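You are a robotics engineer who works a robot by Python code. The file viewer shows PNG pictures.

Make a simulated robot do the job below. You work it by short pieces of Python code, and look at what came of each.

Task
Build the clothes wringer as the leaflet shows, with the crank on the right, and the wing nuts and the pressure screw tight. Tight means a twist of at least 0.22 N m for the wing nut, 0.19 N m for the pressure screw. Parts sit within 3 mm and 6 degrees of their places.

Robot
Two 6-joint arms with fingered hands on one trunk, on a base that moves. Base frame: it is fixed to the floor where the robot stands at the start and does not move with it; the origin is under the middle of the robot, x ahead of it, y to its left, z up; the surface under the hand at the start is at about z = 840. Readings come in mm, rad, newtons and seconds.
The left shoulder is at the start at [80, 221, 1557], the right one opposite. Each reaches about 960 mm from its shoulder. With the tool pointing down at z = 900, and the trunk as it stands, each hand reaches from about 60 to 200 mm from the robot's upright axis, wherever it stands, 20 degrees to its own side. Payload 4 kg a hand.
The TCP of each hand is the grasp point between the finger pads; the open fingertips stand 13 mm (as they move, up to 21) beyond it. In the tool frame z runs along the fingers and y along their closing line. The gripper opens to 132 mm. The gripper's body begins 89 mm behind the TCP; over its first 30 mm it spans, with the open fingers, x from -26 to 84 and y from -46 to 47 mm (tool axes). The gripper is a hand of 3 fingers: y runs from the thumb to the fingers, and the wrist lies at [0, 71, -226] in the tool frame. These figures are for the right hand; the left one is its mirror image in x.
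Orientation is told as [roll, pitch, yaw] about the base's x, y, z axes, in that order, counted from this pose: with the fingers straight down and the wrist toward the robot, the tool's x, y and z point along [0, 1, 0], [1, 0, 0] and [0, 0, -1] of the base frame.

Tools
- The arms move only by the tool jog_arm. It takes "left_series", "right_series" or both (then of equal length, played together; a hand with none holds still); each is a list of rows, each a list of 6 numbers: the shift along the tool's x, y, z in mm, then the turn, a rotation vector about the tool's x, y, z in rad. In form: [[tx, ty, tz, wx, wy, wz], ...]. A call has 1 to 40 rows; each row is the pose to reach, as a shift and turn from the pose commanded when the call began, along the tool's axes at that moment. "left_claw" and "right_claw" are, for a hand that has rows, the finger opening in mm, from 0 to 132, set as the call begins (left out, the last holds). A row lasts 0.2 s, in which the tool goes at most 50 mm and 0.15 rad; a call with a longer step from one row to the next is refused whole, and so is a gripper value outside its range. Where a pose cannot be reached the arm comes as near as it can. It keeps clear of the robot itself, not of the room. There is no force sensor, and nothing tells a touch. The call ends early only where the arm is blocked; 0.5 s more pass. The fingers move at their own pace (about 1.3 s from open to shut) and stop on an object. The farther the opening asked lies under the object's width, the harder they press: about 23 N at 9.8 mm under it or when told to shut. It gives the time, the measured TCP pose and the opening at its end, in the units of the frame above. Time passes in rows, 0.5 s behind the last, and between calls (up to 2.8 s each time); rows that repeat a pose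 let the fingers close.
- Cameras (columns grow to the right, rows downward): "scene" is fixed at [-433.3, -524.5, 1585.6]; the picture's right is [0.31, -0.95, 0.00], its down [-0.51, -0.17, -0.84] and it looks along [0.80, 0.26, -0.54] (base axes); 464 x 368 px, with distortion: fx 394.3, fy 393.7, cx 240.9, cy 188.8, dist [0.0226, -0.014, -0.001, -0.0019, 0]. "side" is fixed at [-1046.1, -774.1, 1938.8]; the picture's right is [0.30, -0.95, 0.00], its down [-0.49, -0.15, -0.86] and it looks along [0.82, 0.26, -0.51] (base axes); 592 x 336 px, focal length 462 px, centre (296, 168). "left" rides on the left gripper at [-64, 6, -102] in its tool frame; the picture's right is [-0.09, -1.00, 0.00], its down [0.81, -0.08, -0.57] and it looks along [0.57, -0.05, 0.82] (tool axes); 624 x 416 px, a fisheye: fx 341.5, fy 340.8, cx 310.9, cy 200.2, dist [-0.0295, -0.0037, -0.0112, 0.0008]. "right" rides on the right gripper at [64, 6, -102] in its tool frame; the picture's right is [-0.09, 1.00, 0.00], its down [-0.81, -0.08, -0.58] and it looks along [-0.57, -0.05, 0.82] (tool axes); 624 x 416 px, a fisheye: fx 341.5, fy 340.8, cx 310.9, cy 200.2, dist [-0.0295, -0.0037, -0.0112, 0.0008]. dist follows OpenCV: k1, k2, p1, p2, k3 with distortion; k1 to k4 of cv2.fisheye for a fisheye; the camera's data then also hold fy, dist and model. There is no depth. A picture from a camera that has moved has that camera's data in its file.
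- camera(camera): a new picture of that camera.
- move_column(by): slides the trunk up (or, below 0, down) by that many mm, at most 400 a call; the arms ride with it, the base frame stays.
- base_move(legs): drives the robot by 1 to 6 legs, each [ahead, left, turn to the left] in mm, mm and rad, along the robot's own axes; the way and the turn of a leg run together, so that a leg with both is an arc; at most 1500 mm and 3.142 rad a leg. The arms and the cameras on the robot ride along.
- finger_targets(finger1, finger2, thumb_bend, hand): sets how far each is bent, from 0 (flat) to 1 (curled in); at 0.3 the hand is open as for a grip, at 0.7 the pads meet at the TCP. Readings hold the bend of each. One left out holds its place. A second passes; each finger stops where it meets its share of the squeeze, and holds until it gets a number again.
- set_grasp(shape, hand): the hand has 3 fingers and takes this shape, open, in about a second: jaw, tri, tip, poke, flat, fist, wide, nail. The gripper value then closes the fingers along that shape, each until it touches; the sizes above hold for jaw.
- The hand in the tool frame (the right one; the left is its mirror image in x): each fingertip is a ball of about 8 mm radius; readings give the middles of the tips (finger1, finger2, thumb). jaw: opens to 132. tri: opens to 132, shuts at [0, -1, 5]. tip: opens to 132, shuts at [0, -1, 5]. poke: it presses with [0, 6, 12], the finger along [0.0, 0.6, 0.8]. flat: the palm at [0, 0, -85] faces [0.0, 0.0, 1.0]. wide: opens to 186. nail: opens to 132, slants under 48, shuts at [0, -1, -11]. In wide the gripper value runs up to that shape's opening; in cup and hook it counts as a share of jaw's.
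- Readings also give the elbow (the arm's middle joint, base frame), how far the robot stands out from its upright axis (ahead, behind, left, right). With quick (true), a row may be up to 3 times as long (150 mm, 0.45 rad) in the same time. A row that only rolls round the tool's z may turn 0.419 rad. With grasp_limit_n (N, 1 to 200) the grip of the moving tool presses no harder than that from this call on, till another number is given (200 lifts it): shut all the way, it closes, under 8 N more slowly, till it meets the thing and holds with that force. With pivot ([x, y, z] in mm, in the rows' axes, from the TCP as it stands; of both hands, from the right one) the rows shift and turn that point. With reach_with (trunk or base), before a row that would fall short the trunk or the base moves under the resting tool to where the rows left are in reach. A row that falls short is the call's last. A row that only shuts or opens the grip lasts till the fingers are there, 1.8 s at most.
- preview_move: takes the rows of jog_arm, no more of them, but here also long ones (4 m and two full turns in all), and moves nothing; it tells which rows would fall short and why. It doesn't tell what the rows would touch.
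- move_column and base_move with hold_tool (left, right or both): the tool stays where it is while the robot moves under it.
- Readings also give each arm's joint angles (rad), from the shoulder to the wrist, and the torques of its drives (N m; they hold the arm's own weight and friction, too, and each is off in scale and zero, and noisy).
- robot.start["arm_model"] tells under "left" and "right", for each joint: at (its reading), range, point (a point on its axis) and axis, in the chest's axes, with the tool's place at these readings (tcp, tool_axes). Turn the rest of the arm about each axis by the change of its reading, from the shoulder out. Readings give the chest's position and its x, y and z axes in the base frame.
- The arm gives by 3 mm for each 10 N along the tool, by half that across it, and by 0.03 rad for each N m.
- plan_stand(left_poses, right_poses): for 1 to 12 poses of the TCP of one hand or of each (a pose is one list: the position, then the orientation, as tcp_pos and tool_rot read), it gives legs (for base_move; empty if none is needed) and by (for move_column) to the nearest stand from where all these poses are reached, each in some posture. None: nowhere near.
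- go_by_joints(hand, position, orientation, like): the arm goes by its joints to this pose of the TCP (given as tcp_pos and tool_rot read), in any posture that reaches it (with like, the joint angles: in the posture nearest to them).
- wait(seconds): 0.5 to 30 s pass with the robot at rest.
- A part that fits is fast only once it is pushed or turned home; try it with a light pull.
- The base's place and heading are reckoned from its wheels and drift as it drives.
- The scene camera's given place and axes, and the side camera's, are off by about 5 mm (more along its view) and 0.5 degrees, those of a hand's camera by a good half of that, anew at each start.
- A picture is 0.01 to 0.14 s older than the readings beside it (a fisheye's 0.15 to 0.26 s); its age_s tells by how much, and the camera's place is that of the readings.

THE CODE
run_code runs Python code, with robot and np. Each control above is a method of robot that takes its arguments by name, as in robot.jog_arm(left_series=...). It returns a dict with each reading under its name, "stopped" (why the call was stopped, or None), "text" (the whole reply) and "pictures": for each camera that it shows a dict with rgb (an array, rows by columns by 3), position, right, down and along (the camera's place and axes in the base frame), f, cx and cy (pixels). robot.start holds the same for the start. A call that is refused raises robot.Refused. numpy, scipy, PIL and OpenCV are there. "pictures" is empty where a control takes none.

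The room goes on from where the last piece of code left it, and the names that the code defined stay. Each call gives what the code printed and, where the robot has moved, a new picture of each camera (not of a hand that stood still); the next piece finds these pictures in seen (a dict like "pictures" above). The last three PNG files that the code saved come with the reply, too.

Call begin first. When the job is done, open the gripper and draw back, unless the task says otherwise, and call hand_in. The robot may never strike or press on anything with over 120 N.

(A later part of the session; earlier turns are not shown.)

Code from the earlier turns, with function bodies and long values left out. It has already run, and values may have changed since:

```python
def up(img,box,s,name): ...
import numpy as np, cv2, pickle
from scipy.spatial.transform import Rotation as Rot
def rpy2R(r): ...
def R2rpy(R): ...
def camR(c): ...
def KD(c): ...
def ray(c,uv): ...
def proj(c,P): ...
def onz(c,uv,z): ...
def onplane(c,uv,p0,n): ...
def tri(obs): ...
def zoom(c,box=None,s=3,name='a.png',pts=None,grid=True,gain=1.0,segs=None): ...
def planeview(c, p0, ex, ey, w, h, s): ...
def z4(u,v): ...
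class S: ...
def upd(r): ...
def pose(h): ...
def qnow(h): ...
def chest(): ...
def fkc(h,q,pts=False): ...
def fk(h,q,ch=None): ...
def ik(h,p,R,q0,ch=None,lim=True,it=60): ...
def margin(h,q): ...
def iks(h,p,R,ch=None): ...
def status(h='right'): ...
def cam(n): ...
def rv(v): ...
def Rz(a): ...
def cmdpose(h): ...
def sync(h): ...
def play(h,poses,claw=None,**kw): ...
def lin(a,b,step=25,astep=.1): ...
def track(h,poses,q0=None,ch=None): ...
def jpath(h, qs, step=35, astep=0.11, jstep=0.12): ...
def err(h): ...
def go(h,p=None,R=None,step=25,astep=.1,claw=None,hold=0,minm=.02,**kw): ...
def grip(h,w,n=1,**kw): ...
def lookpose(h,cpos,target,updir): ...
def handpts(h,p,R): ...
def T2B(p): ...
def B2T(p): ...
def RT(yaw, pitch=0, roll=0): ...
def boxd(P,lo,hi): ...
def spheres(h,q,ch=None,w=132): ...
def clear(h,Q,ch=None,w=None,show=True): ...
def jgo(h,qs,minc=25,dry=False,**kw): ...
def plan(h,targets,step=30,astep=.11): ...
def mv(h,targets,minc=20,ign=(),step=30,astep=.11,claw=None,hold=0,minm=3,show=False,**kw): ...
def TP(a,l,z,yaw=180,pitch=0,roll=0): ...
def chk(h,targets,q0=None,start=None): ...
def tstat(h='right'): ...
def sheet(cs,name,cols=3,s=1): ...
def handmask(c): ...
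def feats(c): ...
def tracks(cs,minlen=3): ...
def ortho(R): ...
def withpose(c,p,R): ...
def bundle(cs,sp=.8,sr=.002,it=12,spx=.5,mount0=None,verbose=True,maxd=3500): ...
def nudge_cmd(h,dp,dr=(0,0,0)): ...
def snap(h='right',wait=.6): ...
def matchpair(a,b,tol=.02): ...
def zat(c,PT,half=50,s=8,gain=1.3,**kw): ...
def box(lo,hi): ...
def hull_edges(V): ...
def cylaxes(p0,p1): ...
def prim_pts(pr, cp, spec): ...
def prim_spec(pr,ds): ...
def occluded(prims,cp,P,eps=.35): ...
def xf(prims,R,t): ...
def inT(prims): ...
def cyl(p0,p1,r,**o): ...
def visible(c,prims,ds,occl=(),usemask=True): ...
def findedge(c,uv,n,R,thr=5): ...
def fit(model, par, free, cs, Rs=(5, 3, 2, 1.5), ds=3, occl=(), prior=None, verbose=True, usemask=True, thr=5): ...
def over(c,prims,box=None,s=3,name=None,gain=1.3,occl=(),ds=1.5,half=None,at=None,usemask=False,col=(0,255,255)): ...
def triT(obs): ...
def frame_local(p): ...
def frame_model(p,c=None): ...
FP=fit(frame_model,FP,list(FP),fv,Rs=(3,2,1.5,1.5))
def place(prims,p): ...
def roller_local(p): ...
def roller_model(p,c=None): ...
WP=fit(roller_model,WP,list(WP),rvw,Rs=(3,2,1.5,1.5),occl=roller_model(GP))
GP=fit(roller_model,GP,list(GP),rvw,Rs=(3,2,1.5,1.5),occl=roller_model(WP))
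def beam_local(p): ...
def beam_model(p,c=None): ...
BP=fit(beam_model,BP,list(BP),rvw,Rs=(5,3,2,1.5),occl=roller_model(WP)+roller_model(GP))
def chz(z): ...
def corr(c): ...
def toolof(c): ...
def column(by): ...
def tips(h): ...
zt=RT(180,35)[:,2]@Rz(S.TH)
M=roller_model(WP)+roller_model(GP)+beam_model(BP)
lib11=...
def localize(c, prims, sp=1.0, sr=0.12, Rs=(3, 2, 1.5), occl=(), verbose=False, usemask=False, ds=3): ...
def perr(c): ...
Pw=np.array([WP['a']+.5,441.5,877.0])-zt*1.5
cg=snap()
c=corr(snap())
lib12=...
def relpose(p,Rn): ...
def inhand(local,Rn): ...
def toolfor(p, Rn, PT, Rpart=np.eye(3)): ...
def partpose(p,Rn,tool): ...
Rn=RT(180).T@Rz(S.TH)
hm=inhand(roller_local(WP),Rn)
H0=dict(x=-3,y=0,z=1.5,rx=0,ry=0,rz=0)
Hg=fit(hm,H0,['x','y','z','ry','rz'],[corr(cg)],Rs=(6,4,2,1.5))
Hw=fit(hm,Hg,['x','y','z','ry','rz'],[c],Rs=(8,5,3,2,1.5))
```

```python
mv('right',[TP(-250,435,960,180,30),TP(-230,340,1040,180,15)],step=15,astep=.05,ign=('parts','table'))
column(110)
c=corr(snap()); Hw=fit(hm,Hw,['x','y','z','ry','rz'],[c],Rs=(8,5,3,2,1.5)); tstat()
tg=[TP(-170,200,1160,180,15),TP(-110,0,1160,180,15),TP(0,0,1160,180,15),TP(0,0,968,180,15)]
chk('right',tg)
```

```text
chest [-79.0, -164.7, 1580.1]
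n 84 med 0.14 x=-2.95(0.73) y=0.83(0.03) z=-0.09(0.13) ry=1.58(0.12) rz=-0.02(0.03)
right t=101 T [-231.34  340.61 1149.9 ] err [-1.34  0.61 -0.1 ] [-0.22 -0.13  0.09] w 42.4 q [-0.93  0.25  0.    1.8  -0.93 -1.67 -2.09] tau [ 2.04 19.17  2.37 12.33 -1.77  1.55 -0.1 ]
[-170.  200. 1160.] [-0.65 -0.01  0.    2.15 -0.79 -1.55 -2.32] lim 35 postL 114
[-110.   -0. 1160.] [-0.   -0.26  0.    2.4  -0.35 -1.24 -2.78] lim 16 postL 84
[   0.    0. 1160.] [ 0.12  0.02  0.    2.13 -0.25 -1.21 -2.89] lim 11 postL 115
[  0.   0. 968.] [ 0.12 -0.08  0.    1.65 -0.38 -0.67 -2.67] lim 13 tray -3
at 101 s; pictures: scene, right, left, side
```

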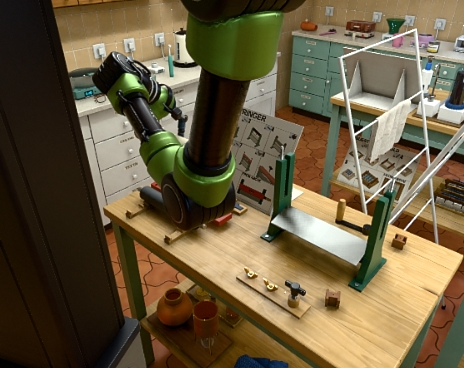

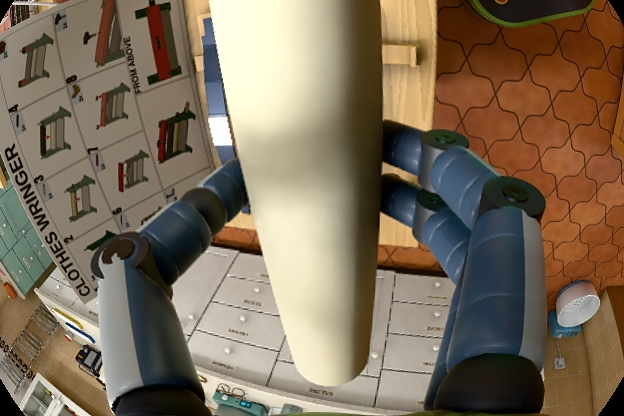

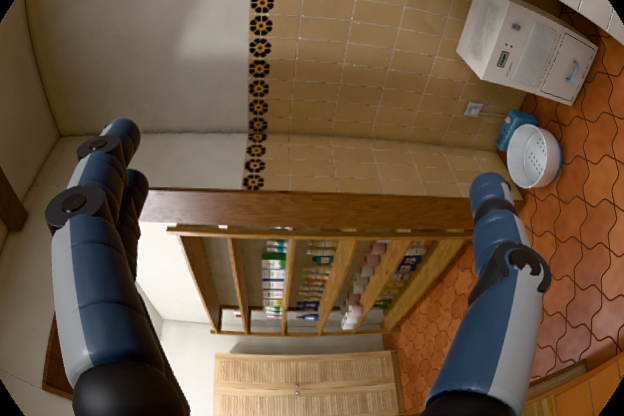

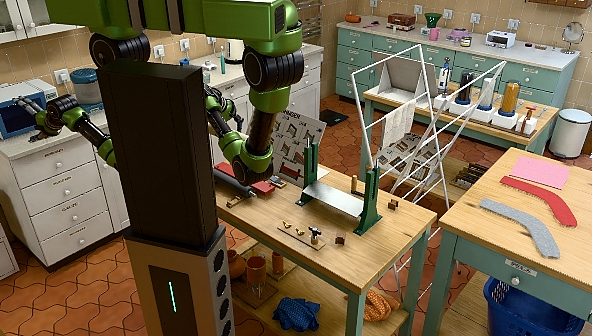

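```python
print('tray',); triT([(9,(197,55.5)),(10,(227,204)),(11,(215,265))]); triT([(9,(388,168.5)),(10,(413,329)),(11,(421,387))]); triT([(9,(349,211.5)),(2,(269,72.5)),(4,(335,195))])
Rx=lambda d: rv([0,np.radians(d),0])   # spin about the roller's own axis (table l)
def tilted(H,PT,t):
    p,R=toolfor(H,Rn,PT,Rx(-t)); return p,R
p,R=tilted(Hw,[0,0,1160],15); print(R[:,2]@Rz(S.TH),B2T(p))
mv('right',[TP(-170,200,1160,180,15),TP(-110,0,1160,180,15),tilted(Hw,[0,0,1160],15)],step=20,astep=.05)
c=corr(snap()); tstat(); Hw=fit(hm,Hw,['x','y','z','ry','rz'],[c],Rs=(8,5,3,2,1.5))
FM=frame_model(FP)
c2=localize(c,FM,occl=hm(Hw,c),verbose=True); perr(c); perr(c2); P,Rp=partpose(Hw,Rn,toolof(c2)); print(P,Rp[:,1])
over(c2,FM+hm(Hw,c2),s=2.5,name='a.png')
```

```text
tray
[ -68.9  -132.4   906.52] [[-0.5, 0.4], [1.4, -0.3], [-0.8, -0.1]]
[-64.4  134.6  903.59] [[1.8, -1.0], [-2.8, -0.2], [0.8, 1.2]]
[ 14.97 132.53 921.3 ] [[1.8, 0.9], [-0.7, -0.5], [-0.5, -1.4]]
[ 0.26  0.03 -0.97] [   0.85   -2.95 1160.05]
right t=108 T [  -0.68   -1.75 1160.1 ] err [-1.53  1.2   0.05] [-0.37 -0.24 -0.04] w 42.4 q [ 0.14 -0.    0.    2.15 -0.22 -1.21 -2.89] tau [ 1.78 14.44  2.19 13.21 -0.03  2.82 -0.03]
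n 84 med 0.16 x=-2.82(0.77) y=-0.25(0.03) z=0.16(0.14) ry=2.28(0.13) rz=-0.06(0.03)
n 125 med 0.28 x=-0.20(0.14) y=0.05(0.22) z=0.02(0.20) rx=0.00(0.03) ry=0.02(0.03) rz=0.01(0.03)
tool T [   0.32   -2.94 1160.47] minus cmd [-0.52  0.01  0.42] [-0.38 -0.16 -0.09]
tool T [   0.08   -2.88 1160.49] minus cmd [-0.77  0.07  0.44] [-0.38 -0.14 -0.08]
[   0.34   -0.05 1160.46] [ 0.    1.   -0.02]
at 108 s; pictures: scene, right, side, a.png
```

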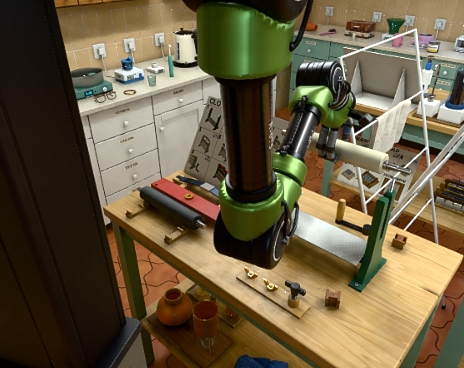

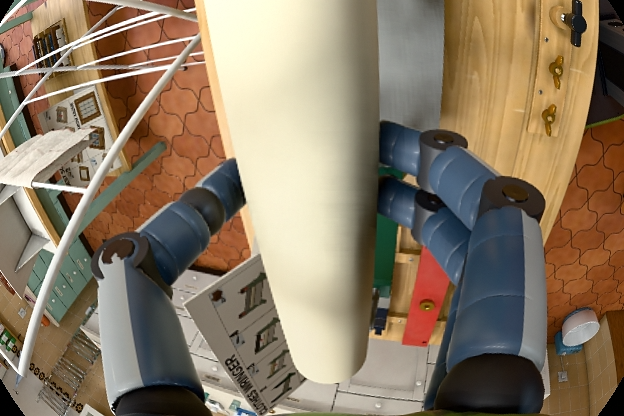

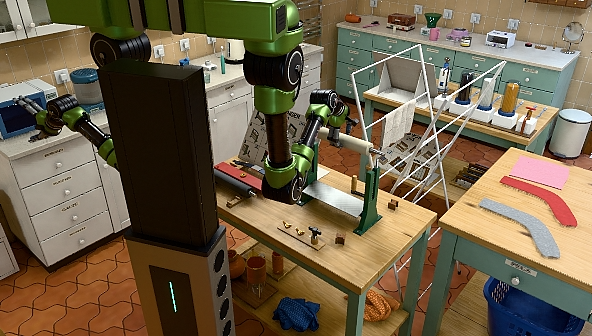

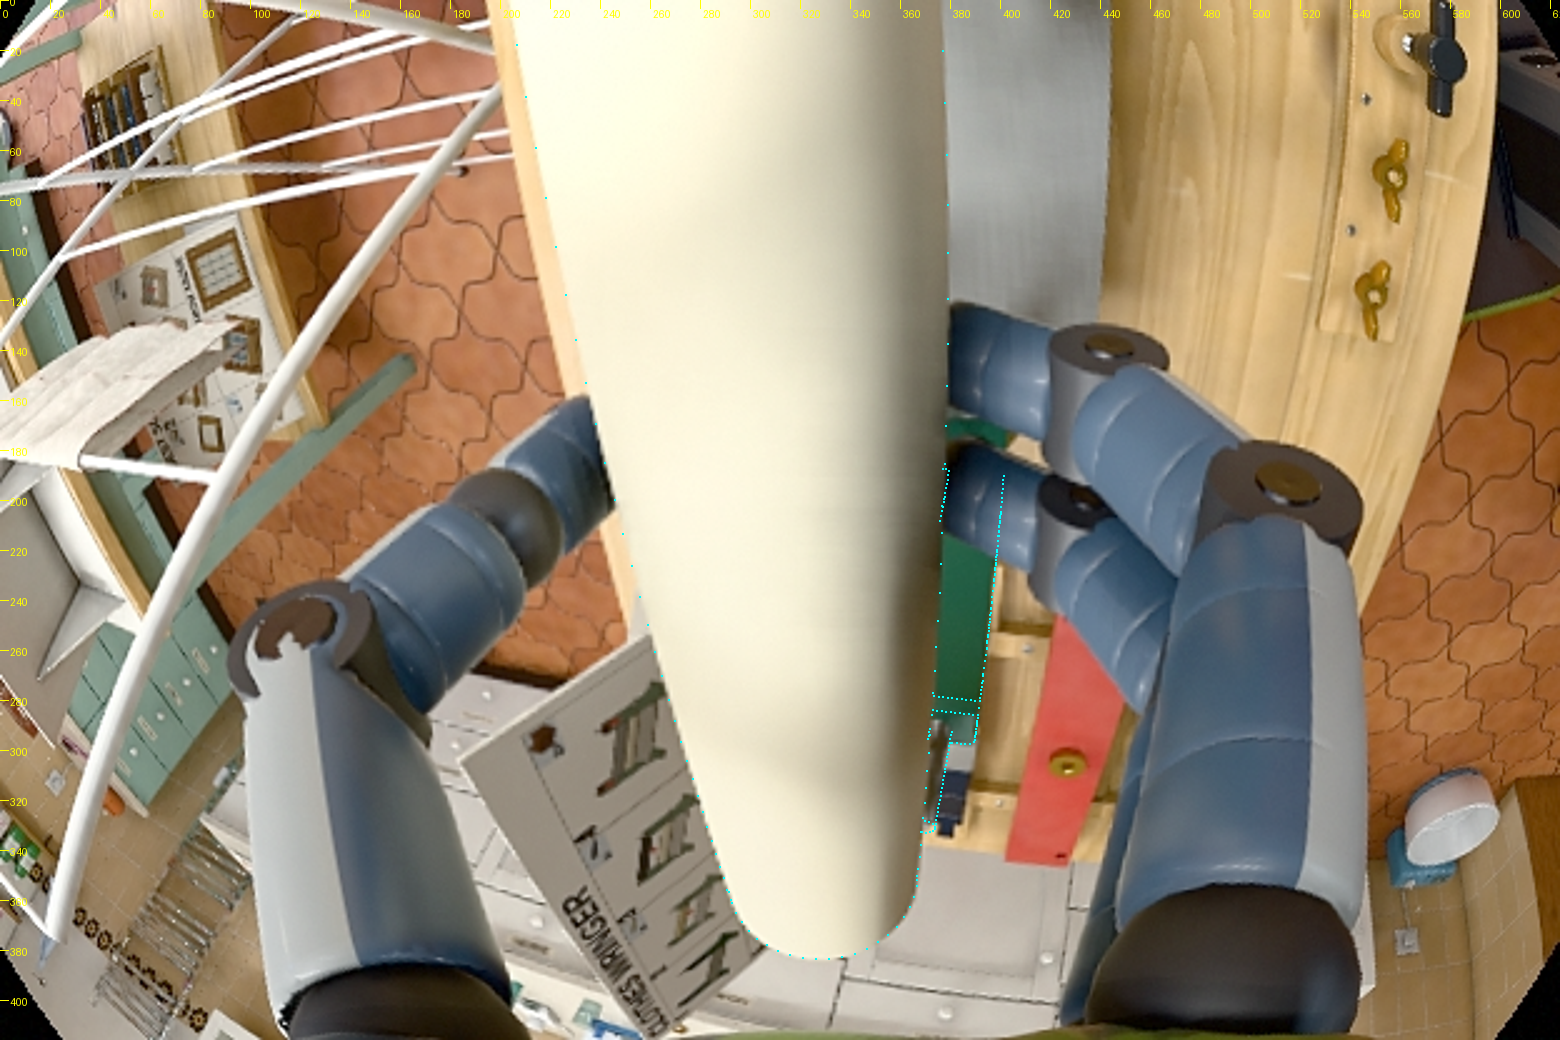

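```python
def rcheck(hm,H,Rn=Rn,free=('x','y','z','ry','rz'),fixed=None):
    c=corr(snap()); H=fit(hm,H,list(free),[c],Rs=(6,4,2,1.5),prior=dict(x=.5))
    c2=localize(c,fixed or FM,occl=hm(H,c)); perr(c2); P,Rp=partpose(H,Rn,toolof(c2)); print('part',P,'axis deg',np.degrees(Rp[:,1])[[0,2]]); tstat()
    return c2,H
def tiltc(H,PT,t,dr=(.38,0,.08)):
    p,R=tilted(H,PT,t); return p,rv(Rz(S.TH)@np.radians(dr))@R
IG=('tray','postL','postR')
mv('right',tiltc(Hw,[.3,0,1103],15),step=12,ign=IG); c,Hw=rcheck(hm,Hw)
s=cam('scene')
sheet([over(c,FM+hm(Hw,c),(220,200,480,416),3.5),over(s,FM+hm(Hw,c),(340,140,420,206),11.375).resize((910,756))],'a.png',2)
```

```text
n 84 med 0.16 x=-2.78(0.42) y=-0.33(0.03) z=0.10(0.12) ry=2.53(0.09) rz=-0.07(0.03)
tool T [   0.56   -1.49 1103.24] minus cmd [0.51 1.33 0.26] [-0.22 -0.11  0.24]
part [   0.87    1.3  1103.35] axis deg [-0.26 -0.08]
right t=111 T [   0.61   -1.2  1103.1 ] err [0.56 1.63 0.12] [-0.16 -0.01  0.19] w 42.4 q [ 0.15 -0.06  0.    2.04 -0.2  -1.03 -2.86] tau [ 1.84 13.81  2.43 13.7   0.04  2.77  0.01]
at 111 s; pictures: scene, right, side, a.png
```

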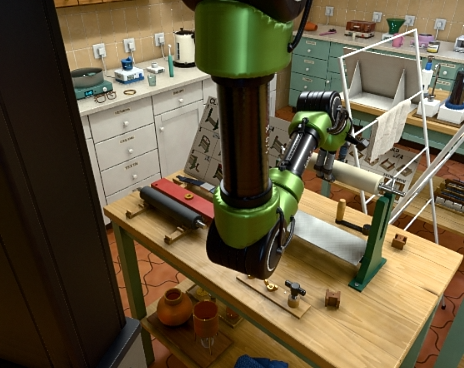

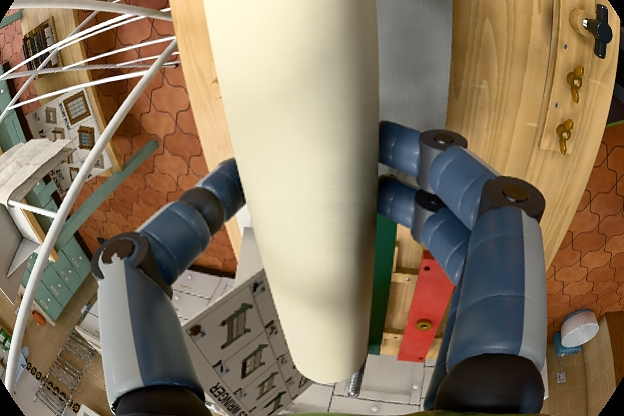

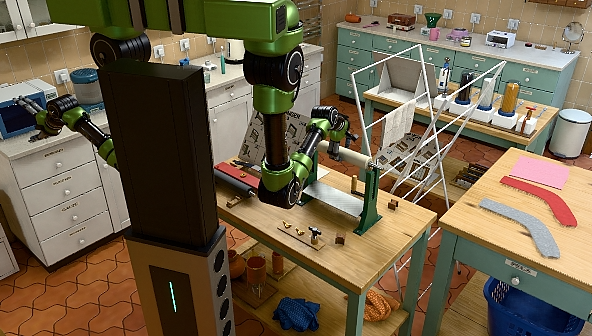

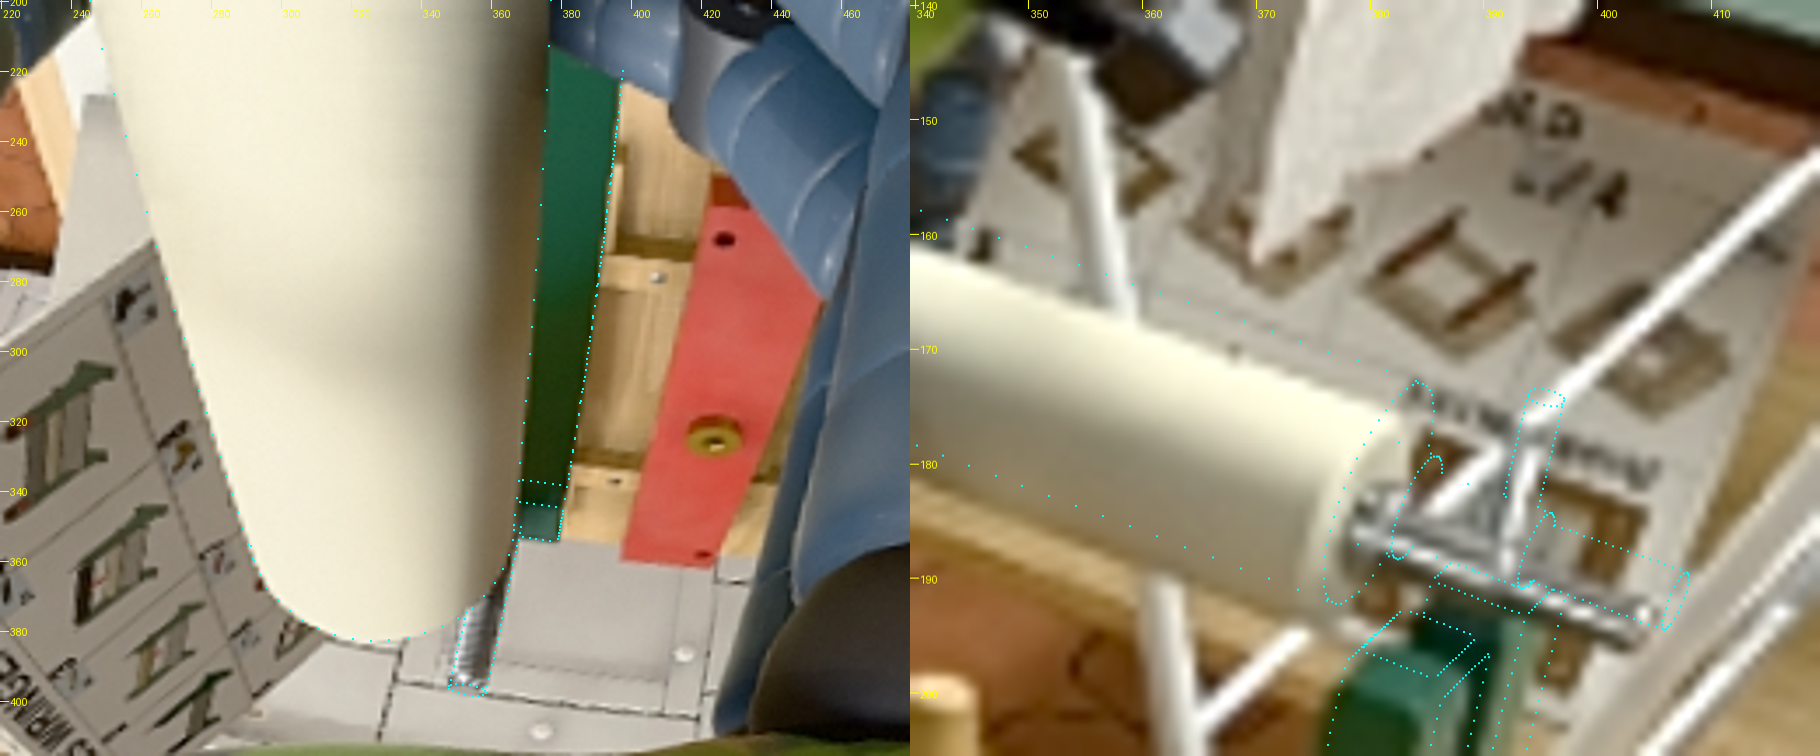

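```python
mv('right',tiltc(Hw,[-.2,-1,1070],15,(.25,0,0)),step=3,ign=IG); c,Hw2=rcheck(hm,Hw)
if abs(Hw2['ry']-Hw['ry'])<1 and abs(Hw2['z']-Hw['z'])<1.5:
    Hw=Hw2
    mv('right',tiltc(Hw,[-.2,-1,1020],15,(.25,0,0)),step=6,ign=IG); c,Hw=rcheck(hm,Hw)
    mv('right',tiltc(Hw,[-.2,-1,976],15,(.25,0,0)),step=6,ign=IG); c,Hw=rcheck(hm,Hw)
```

```text
n 84 med 0.16 x=-2.72(0.41) y=-0.45(0.03) z=0.00(0.12) ry=1.39(0.09) rz=0.39(0.03)
tool T [  -1.27   -3.41 1070.95] minus cmd [-0.75  0.38  1.07] [-0.24 -0.05 -0.01]
part [  -0.86   -0.69 1071.18] axis deg [0.16 1.23]
right t=114 T [  -0.73   -1.88 1071.6 ] err [-0.21  1.9   1.71] [-0.17  0.04  0.19] w 42.3 q [ 0.16 -0.09  0.    1.97 -0.21 -0.94 -2.84] tau [ 1.68 12.3   2.37 13.31  0.14  2.27 -0.13]
at 114 s; pictures: scene, right, side
```

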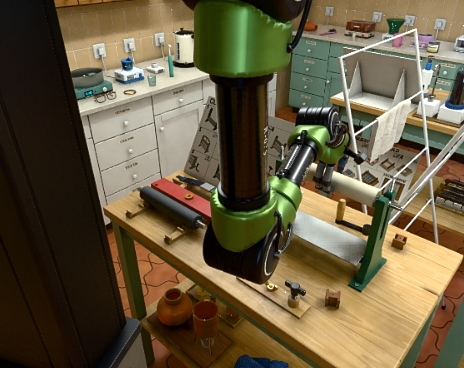

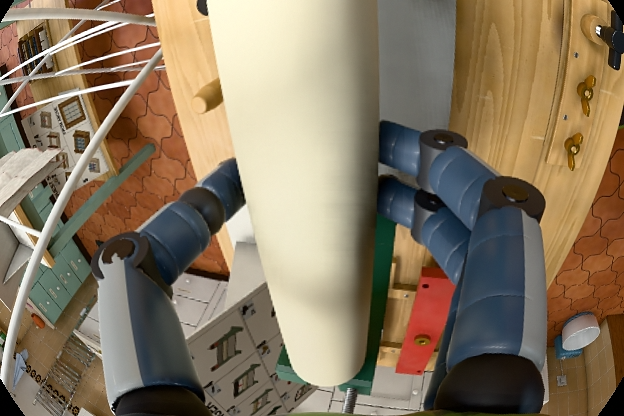

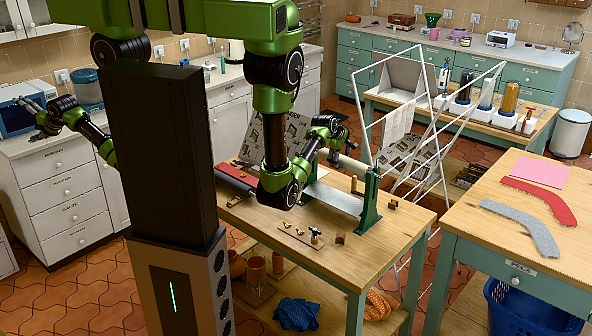

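```python
Hw=Hw2
mv('right',tiltc(Hw,[.4,-.5,1025],15,(.25,0,0)),step=5,ign=IG); c,Hw2=rcheck(hm,Hw)
if abs(Hw2['ry']-Hw['ry'])<2 and abs(Hw2['z']-Hw['z'])<1.5:
    Hw=Hw2
    mv('right',tiltc(Hw,[.4,-.5,977],15,(.25,0,0)),step=5,ign=IG); c,Hw=rcheck(hm,Hw)
```

```text
n 84 med 0.17 x=-2.63(0.42) y=-0.32(0.03) z=0.03(0.13) ry=1.25(0.09) rz=0.34(0.03)
tool T [   0.22   -3.08 1025.56] minus cmd [0.22 0.14 0.73] [-0.23 -0.07 -0.05]
part [   0.51   -0.45 1025.67] axis deg [-0.04  0.14]
right t=117 T [  -0.28   -4.19 1026.5 ] err [-0.28 -0.98  1.67] [-0.1  -0.06 -0.1 ] w 42.3 q [ 0.14 -0.1   0.    1.84 -0.27 -0.81 -2.79] tau [ 1.44 12.83  2.41 13.74  0.04  2.71 -0.01]
n 82 med 0.14 x=-2.50(0.41) y=-0.24(0.03) z=-0.08(0.12) ry=1.04(0.09) rz=0.47(0.03)
tool T [ -0.11  -3.81 976.22] minus cmd [-0.22 -0.69 -0.68] [-0.15 -0.09  0.01]
part [  0.07  -1.32 976.41] axis deg [0.07 0.33]
right t=120 T [  1.07  -3.28 976.5 ] err [ 0.96 -0.16 -0.39] [-0.04 -0.06  0.09] w 42.3 q [ 0.14 -0.09  0.    1.7  -0.31 -0.68 -2.73] tau [ 1.06 13.78  2.5  14.19  0.26  3.03  0.19]
at 120 s; pictures: scene, right, side
```

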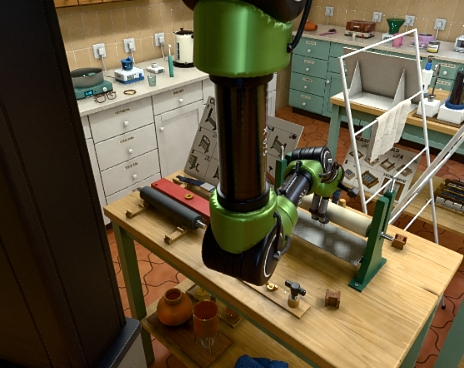

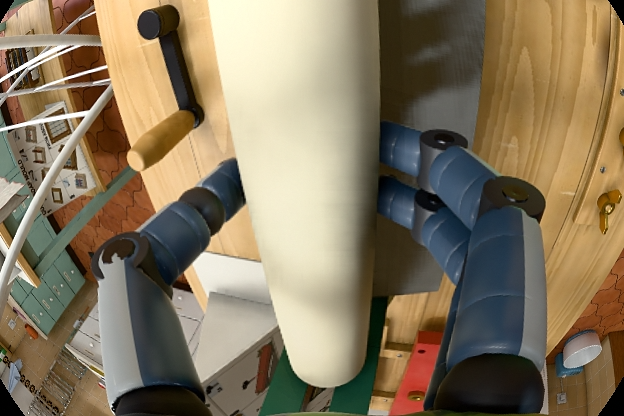

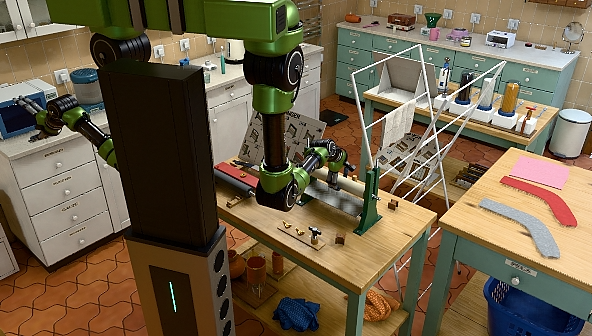

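```python
mv('right',tiltc(Hw,[.3,0,967],15,(.2,0,0)),step=2.5,ign=IG); c,Hw=rcheck(hm,Hw)
mv('right',tiltc(Hw,[.3,0,965.5],15,(.2,0,0)),step=2.5,ign=IG); c,Hw=rcheck(hm,Hw)
```

```text
n 83 med 0.14 x=-2.52(0.42) y=-0.31(0.03) z=-0.25(0.12) ry=1.27(0.09) rz=0.45(0.03)
tool T [ -0.01  -3.53 969.21] minus cmd [-0.13 -1.03  2.39] [ 0.11 -0.14 -0.02]
part [  0.18  -1.01 969.58] axis deg [0.06 0.08]
right t=122 T [  0.88  -3.59 969.6 ] err [ 0.76 -1.09  2.78] [ 0.25 -0.18  0.01] w 42.2 q [ 0.14 -0.09  0.    1.67 -0.32 -0.65 -2.72] tau [ 0.41 11.91  2.36 12.44  0.81  2.29  0.29]
n 81 med 0.15 x=-2.44(0.41) y=-0.18(0.03) z=-0.38(0.12) ry=1.23(0.09) rz=0.44(0.03)
tool T [  0.11  -3.5  969.12] minus cmd [ 0.01 -0.99  3.98] [-0.13 -0.16 -0.05]
part [  0.15  -1.07 969.58] axis deg [0.03 0.11]
right t=123 T [  1.06  -3.51 969.4 ] err [ 0.96 -0.99  4.27] [ 0.02 -0.18 -0.03] w 42.0 q [ 0.14 -0.09  0.    1.67 -0.32 -0.65 -2.72] tau [ 0.56 10.92  2.03 11.67  0.88  2.25  0.41]
at 123 s; pictures: scene, right, side
```

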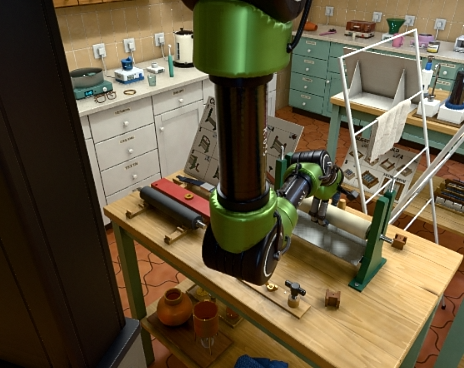

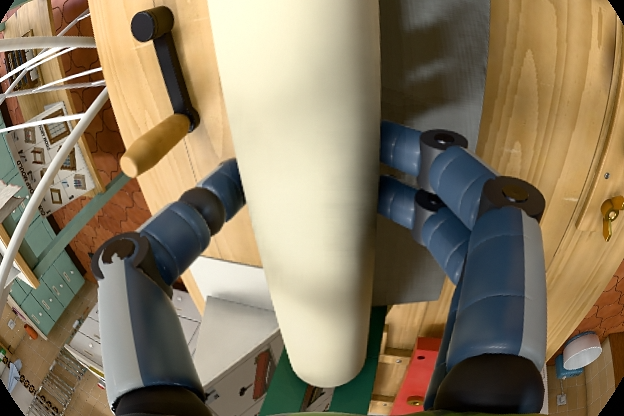

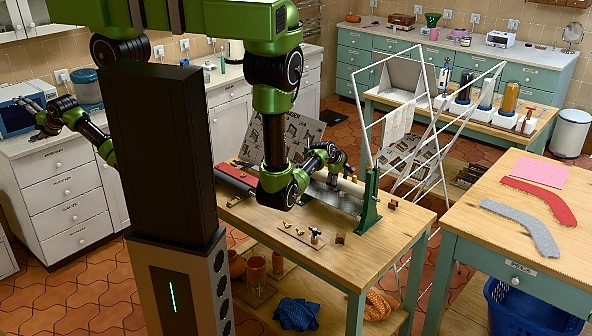

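```python
mv('right',tiltc(Hw,[.3,0,968.5],15,(.2,0,0)),ign=IG); grip('right',66,2)
mv('right',[TP(-12,-3,1020,180,15),TP(-50,0,1160,175,10)],step=15,ign=IG)
c=localize(corr(snap()),FM,verbose=True,occl=roller_model(dict(WP,a=0,l=0,z=969.5))); perr(c)
W1=fit(roller_model,dict(WP,a=0,l=-1,z=969.5,yaw=0,ta=0),['a','l','z','yaw'],[c],occl=FM)
over(c,FM+roller_model(W1),s=2.5,name='a.png')
S.obs['tray']=([-70,-135,839],[26,135,995])
mv('right',[TP(-170,200,1160,180,15),TP(-210,380,1120,180,15)]); column(-110)
zt=RT(180,25)[:,2]@Rz(S.TH); Pg=np.array([GP['a']+.5,444.2,877.0])-zt*1.5
chk('right',[TP(*(Pg-zt*50),180,25),TP(*Pg,180,25)])
```

```text
width 65.4 bend [0.5, 0.5, 0.5]
n 335 med 0.29 x=-0.01(0.14) y=0.09(0.19) z=-0.42(0.17) rx=-0.01(0.03) ry=0.02(0.02) rz=0.00(0.03)
tool T [ -50.69    0.52 1161.63] minus cmd [-0.69  0.52  1.63] [ 0.14 -0.11  0.29]
n 95 med 0.21 a=-0.33(0.24) l=-0.96(0.60) z=970.41(0.81) yaw=0.06(0.06)
chest [-81.1, -166.3, 1470.2]
[-204.67  444.2   923.67] [-0.98  0.51  0.    0.98 -1.14 -1.37 -1.58] lim 49 parts -9
[-183.54  444.2   878.36] [-0.94  0.58  0.    0.72 -1.19 -1.26 -1.42] lim 68 parts -31
at 135 s; pictures: scene, right, left, side, a.png
```

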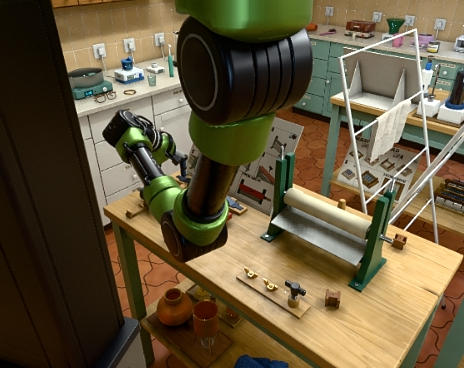

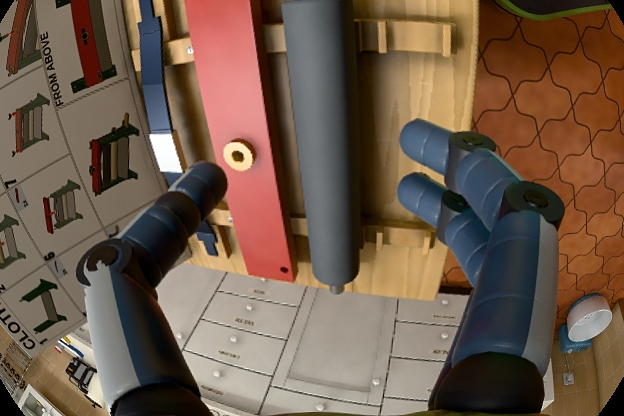

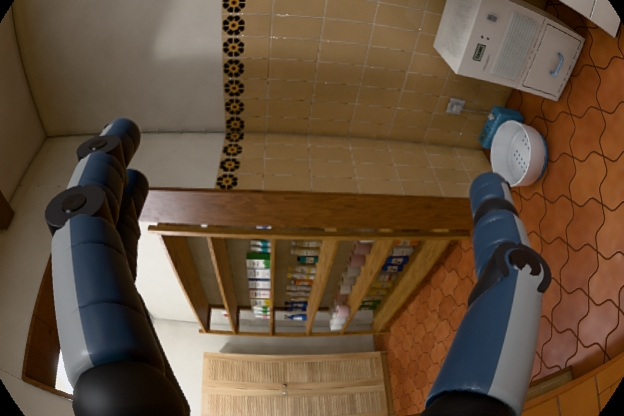

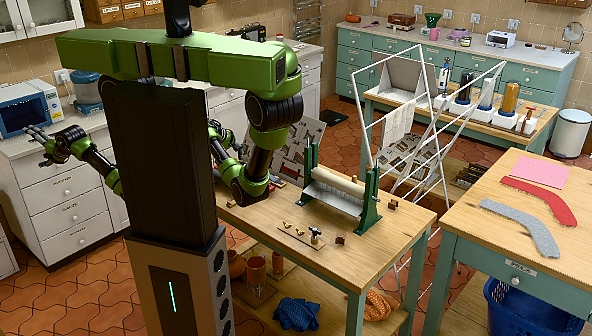

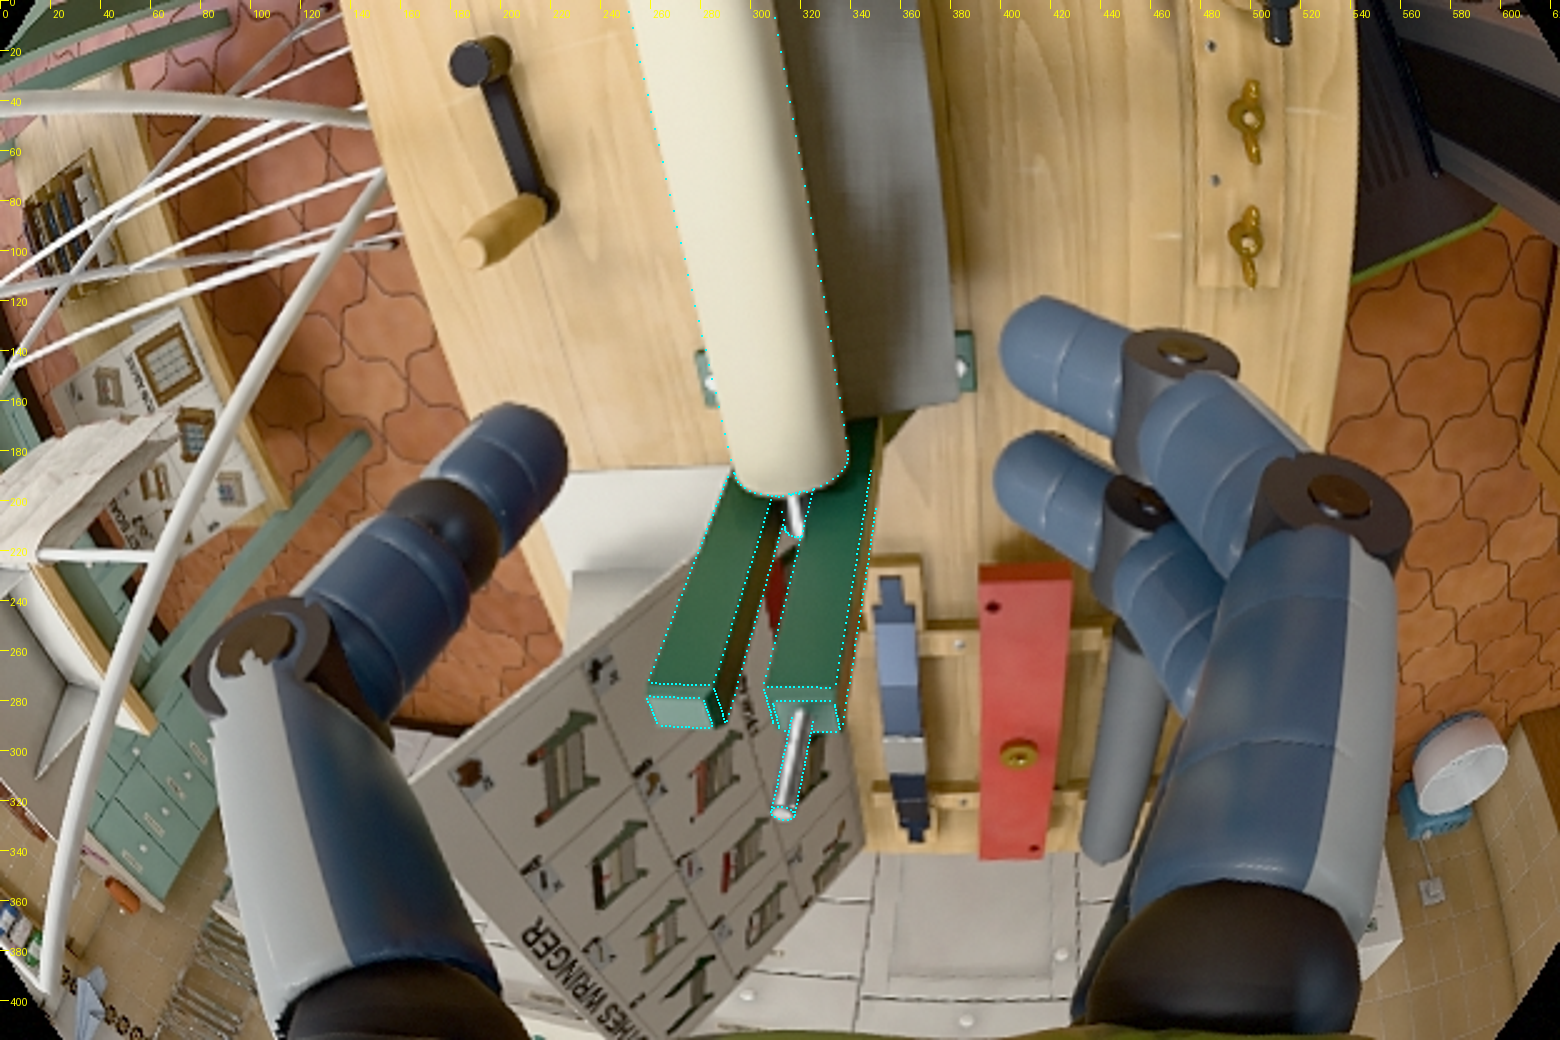

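```python
zt=RT(180,20)[:,2]@Rz(S.TH); Pg=np.array([GP['a']+.5,444.8,877.0])-zt*1.5
mv('right',TP(*(Pg-zt*60),180,20),claw=60,ign=('parts',))
mv('right',TP(*(Pg-zt*18),180,20),step=10,ign=('parts','table'))
M=roller_model(GP)+beam_model(BP)
c=localize(corr(snap()),M,verbose=True); e,w=perr(c); tstat()
if np.abs(e).max()<2.5:
    mv('right',TP(*Pg,180,20),step=5,ign=('parts','table')); grip('right',30,2)
    hm=inhand(roller_local(GP),Rn)
    c=corr(snap()); Hg=fit(hm,dict(x=0,y=0,z=0,rx=0,ry=0,rz=0),['x','y','z','ry','rz'],[c],Rs=(6,4,2,1.5),prior=dict(x=.5))
    mv('right',TP(*(Pg+[-2,0,35]),180,20),step=6,ign=('parts','table')); c=corr(snap()); tstat()
    Hg=fit(hm,Hg,['x','y','z','ry','rz'],[c],Rs=(6,4,2,1.5),prior=dict(x=.5)); over(c,hm(Hg,c),s=2,name='a.png')
```

```text
n 248 med 0.15 x=-0.74(0.08) y=-0.51(0.10) z=-0.39(0.10) rx=-0.03(0.02) ry=0.02(0.02) rz=0.03(0.02)
tool T [-191.27  446.09  894.67] minus cmd [-1.7   1.29 -0.65] [-0.25 -0.01  0.15]
right t=139 T [-190.2  446.   893.3] err [-0.63  1.2  -2.02] [-0.16 -0.11  0.15] w 60.3 q [-0.93  0.54  0.    0.89 -1.07 -1.3  -1.56] tau [ 1.87 19.7   2.47  9.72 -0.57  0.13 -0.09]
width 43.9 bend [0.58, 0.58, 0.56]
n 78 med 0.13 x=0.13(0.42) y=0.18(0.04) z=0.38(0.16) ry=-0.02(0.11) rz=0.27(0.03)
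right t=144 T [-185.57  447.14  911.7 ] err [-0.15  2.34 -1.71] [-0.27 -0.17  0.17] w 43.3 q [-0.93  0.53  0.    0.97 -1.05 -1.33 -1.62] tau [ 1.74 25.71  2.23 12.38 -2.24  0.32 -0.12]
n 82 med 0.13 x=0.01(0.40) y=1.20(0.03) z=1.38(0.13) ry=-0.71(0.10) rz=0.28(0.03)
at 144 s; pictures: scene, right, side, a.png
```

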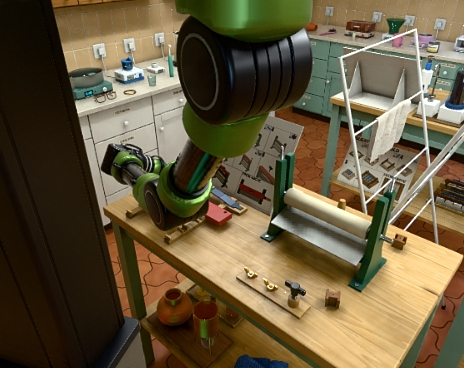

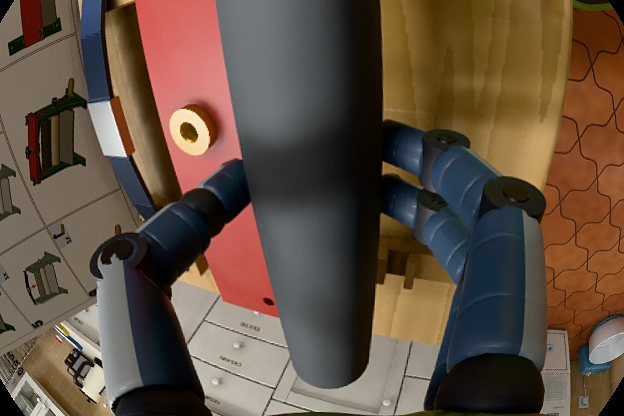

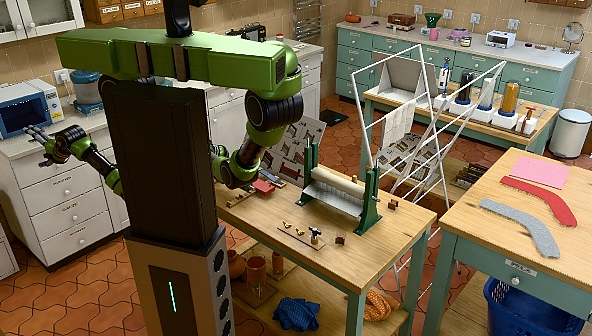

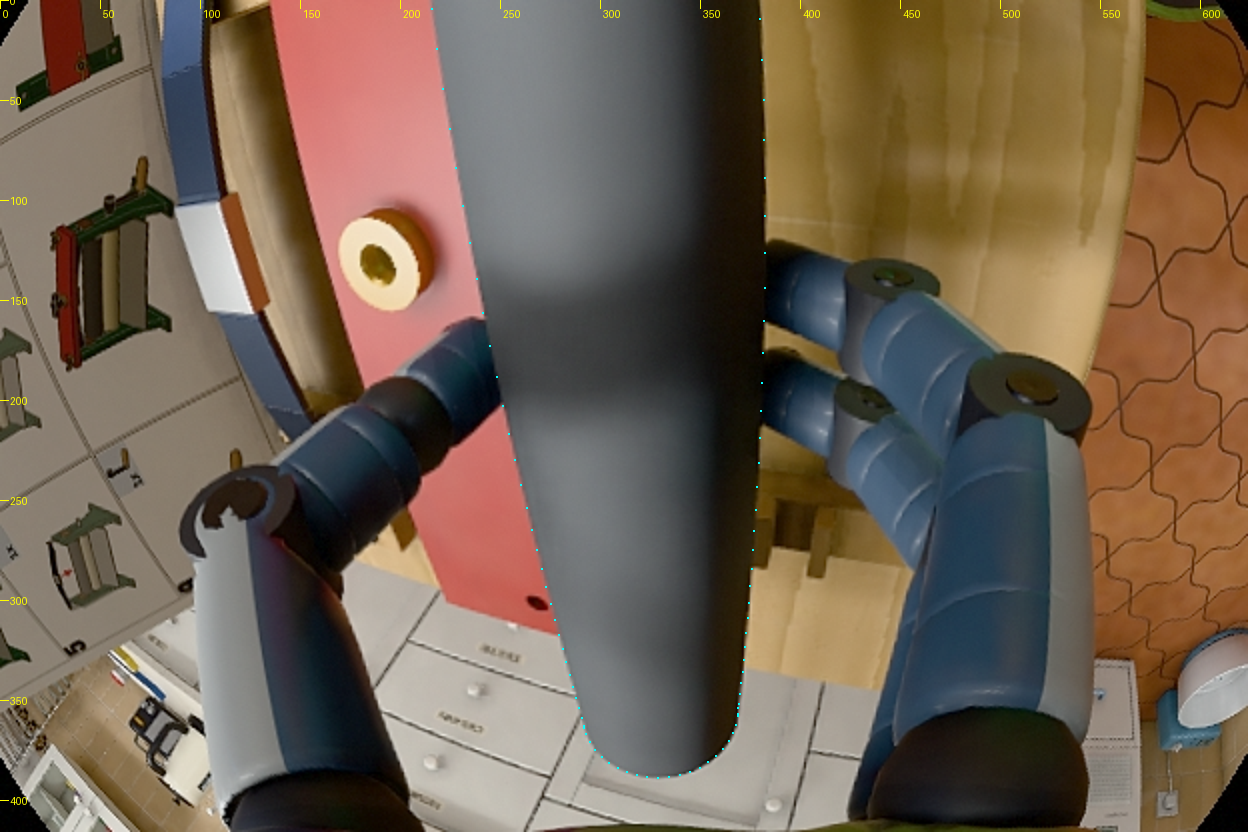

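```python
Hg=fit(hm,Hg,['x','y','z','ry','rz'],[c],Rs=(3,2,1.5),prior=dict(x=3),ds=1.5)
mv('right',[TP(-200,435,960,180,18),TP(-220,340,1040,180,15)],step=15,astep=.05,ign=('parts','table'))
column(110)
c=corr(snap()); Hg=fit(hm,Hg,['x','y','z','ry','rz'],[c],Rs=(6,4,2,1.5),prior=dict(x=3),ds=1.5)
if Hg['z']<4 and abs(Hg['ry'])<4:
    mv('right',[TP(-170,200,1160,180,15),TP(-110,0,1160,180,15),tiltc(Hg,[0,0,1160],15,(.25,0,0))],step=20,astep=.05)
    FMW=FM+roller_model(W1)
    c,Hg=rcheck(hm,Hg,fixed=FMW)
    mv('right',tiltc(Hg,[.3,0,1103],15,(.25,0,0)),step=12,ign=IG); c,Hg=rcheck(hm,Hg,fixed=FMW)
```

```text
n 82 med 0.12 x=-0.10(0.65) y=1.21(0.03) z=1.36(0.13) ry=-0.68(0.12) rz=0.28(0.03)
chest [-79.4, -165.5, 1579.2]
n 79 med 0.16 x=0.04(0.68) y=0.67(0.03) z=1.52(0.14) ry=-0.39(0.12) rz=0.27(0.03)
n 82 med 0.2 x=0.16(0.42) y=0.47(0.03) z=1.76(0.13) ry=-0.37(0.10) rz=0.26(0.03)
tool T [   1.02    2.72 1162.21] minus cmd [0.77 2.67 0.57] [-0.1  -0.24 -0.18]
part [   1.03    2.55 1160.39] axis deg [0.17 0.13]
right t=156 T [   1.03    1.6  1161.4 ] err [ 0.78  1.55 -0.24] [-0.19 -0.3  -0.05] w 42.8 q [ 0.11  0.01  0.    2.14 -0.26 -1.22 -2.88] tau [ 2.04 14.06  2.49 13.17 -0.22  2.69 -0.12]
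n 79 med 0.17 x=0.33(0.44) y=0.47(0.03) z=1.80(0.13) ry=-0.43(0.10) rz=0.24(0.04)
tool T [   1.13    2.26 1106.11] minus cmd [0.83 2.09 1.29] [-0.31 -0.28 -0.07]
part [   1.16    1.92 1104.26] axis deg [0.04 0.  ]
right t=159 T [   1.85    1.73 1105.7 ] err [1.54 1.56 0.88] [-0.21 -0.3  -0.05] w 42.8 q [ 0.11 -0.05  0.    2.03 -0.28 -1.06 -2.83] tau [ 1.83 13.74  2.17 13.56 -0.34  2.68 -0.16]
at 159 s; pictures: scene, right, left, side
```

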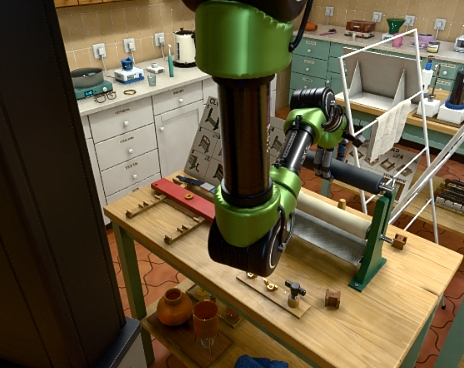

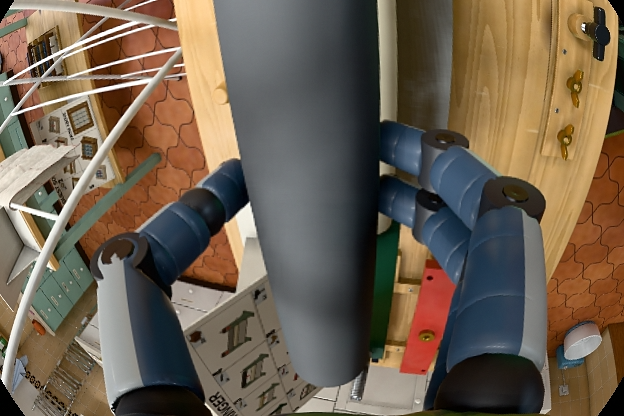

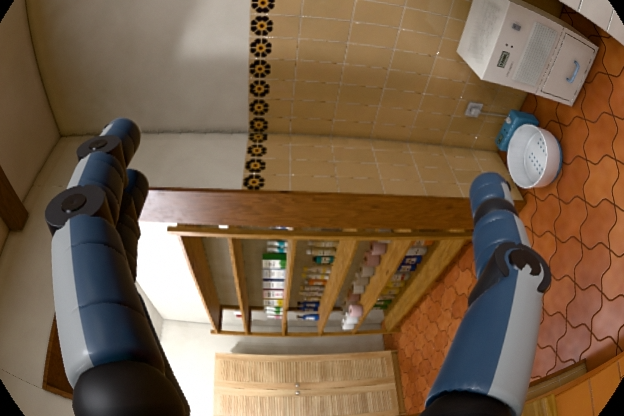

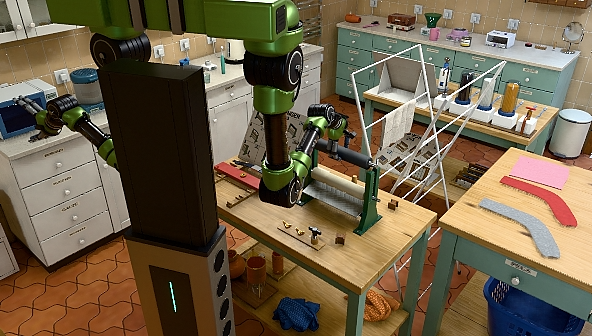

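```python
nudge_cmd('right',[.9,2.0,.9],[-.22,-.2,0])
mv('right',tiltc(Hg,[.2,-.3,1100],15,(0,0,0)),step=3,ign=IG)
mv('right',tiltc(Hg,[.2,-.3,1068],15,(0,0,0)),step=3,ign=IG); c,H2=rcheck(hm,Hg,fixed=FMW)
if abs(H2['ry']-Hg['ry'])<2 and abs(H2['z']-Hg['z'])<1.5:
    Hg=H2
    mv('right',tiltc(Hg,[.2,-.3,1025],15,(0,0,0)),step=5,ign=IG); c,Hg=rcheck(hm,Hg,fixed=FMW)
    mv('right',tiltc(Hg,[.2,-.3,1015],15,(0,0,0)),step=2.5,ign=IG); c,Hg=rcheck(hm,Hg,fixed=FMW)
```

```text
n 81 med 0.17 x=0.57(0.43) y=-0.32(0.03) z=1.49(0.13) ry=-0.54(0.10) rz=0.42(0.03)
tool T [  -0.93   -0.68 1068.92] minus cmd [-1.11 -0.72 -0.93] [ 0.42  0.21 -0.17]
part [  -0.24   -1.25 1067.56] axis deg [0.32 0.56]
right t=163 T [  -0.76   -0.81 1069.  ] err [-0.94 -0.85 -0.85] [0.43 0.16 0.02] w 43.2 q [ 0.12 -0.07  0.    1.95 -0.29 -0.96 -2.81] tau [ 2.48 13.85  2.39 13.97 -0.68  2.78 -0.28]
n 82 med 0.19 x=0.90(0.42) y=-0.57(0.03) z=1.72(0.13) ry=-0.27(0.10) rz=0.45(0.03)
tool T [  -1.14    1.07 1026.56] minus cmd [-0.64  0.78  0.21] [0.29 0.13 0.05]
part [  -0.14    0.17 1025.05] axis deg [0.06 0.04]
right t=166 T [  -0.23    0.73 1026.1 ] err [ 0.27  0.45 -0.25] [0.3 0.1 0.2] w 42.1 q [ 0.12 -0.09  0.    1.84 -0.32 -0.84 -2.76] tau [ 2.13 13.7   2.48 13.96 -0.35  2.67 -0.17]
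n 83 med 0.18 x=1.14(0.42) y=-0.57(0.03) z=1.57(0.13) ry=-0.32(0.10) rz=0.49(0.03)
tool T [  -1.45    1.28 1018.44] minus cmd [-0.65  0.68  1.93] [-0.03  0.09 -0.09]
part [  -0.49    0.14 1017.07] axis deg [0.11 0.03]
right t=168 T [  -0.74    0.4  1017.2 ] err [ 0.07 -0.2   0.69] [0.04 0.04 0.09] w 42.2 q [ 0.12 -0.09  0.    1.82 -0.33 -0.81 -2.75] tau [ 2.48  9.55  2.42 11.51 -0.35  1.33 -0.33]
at 168 s; pictures: scene, right, side
```

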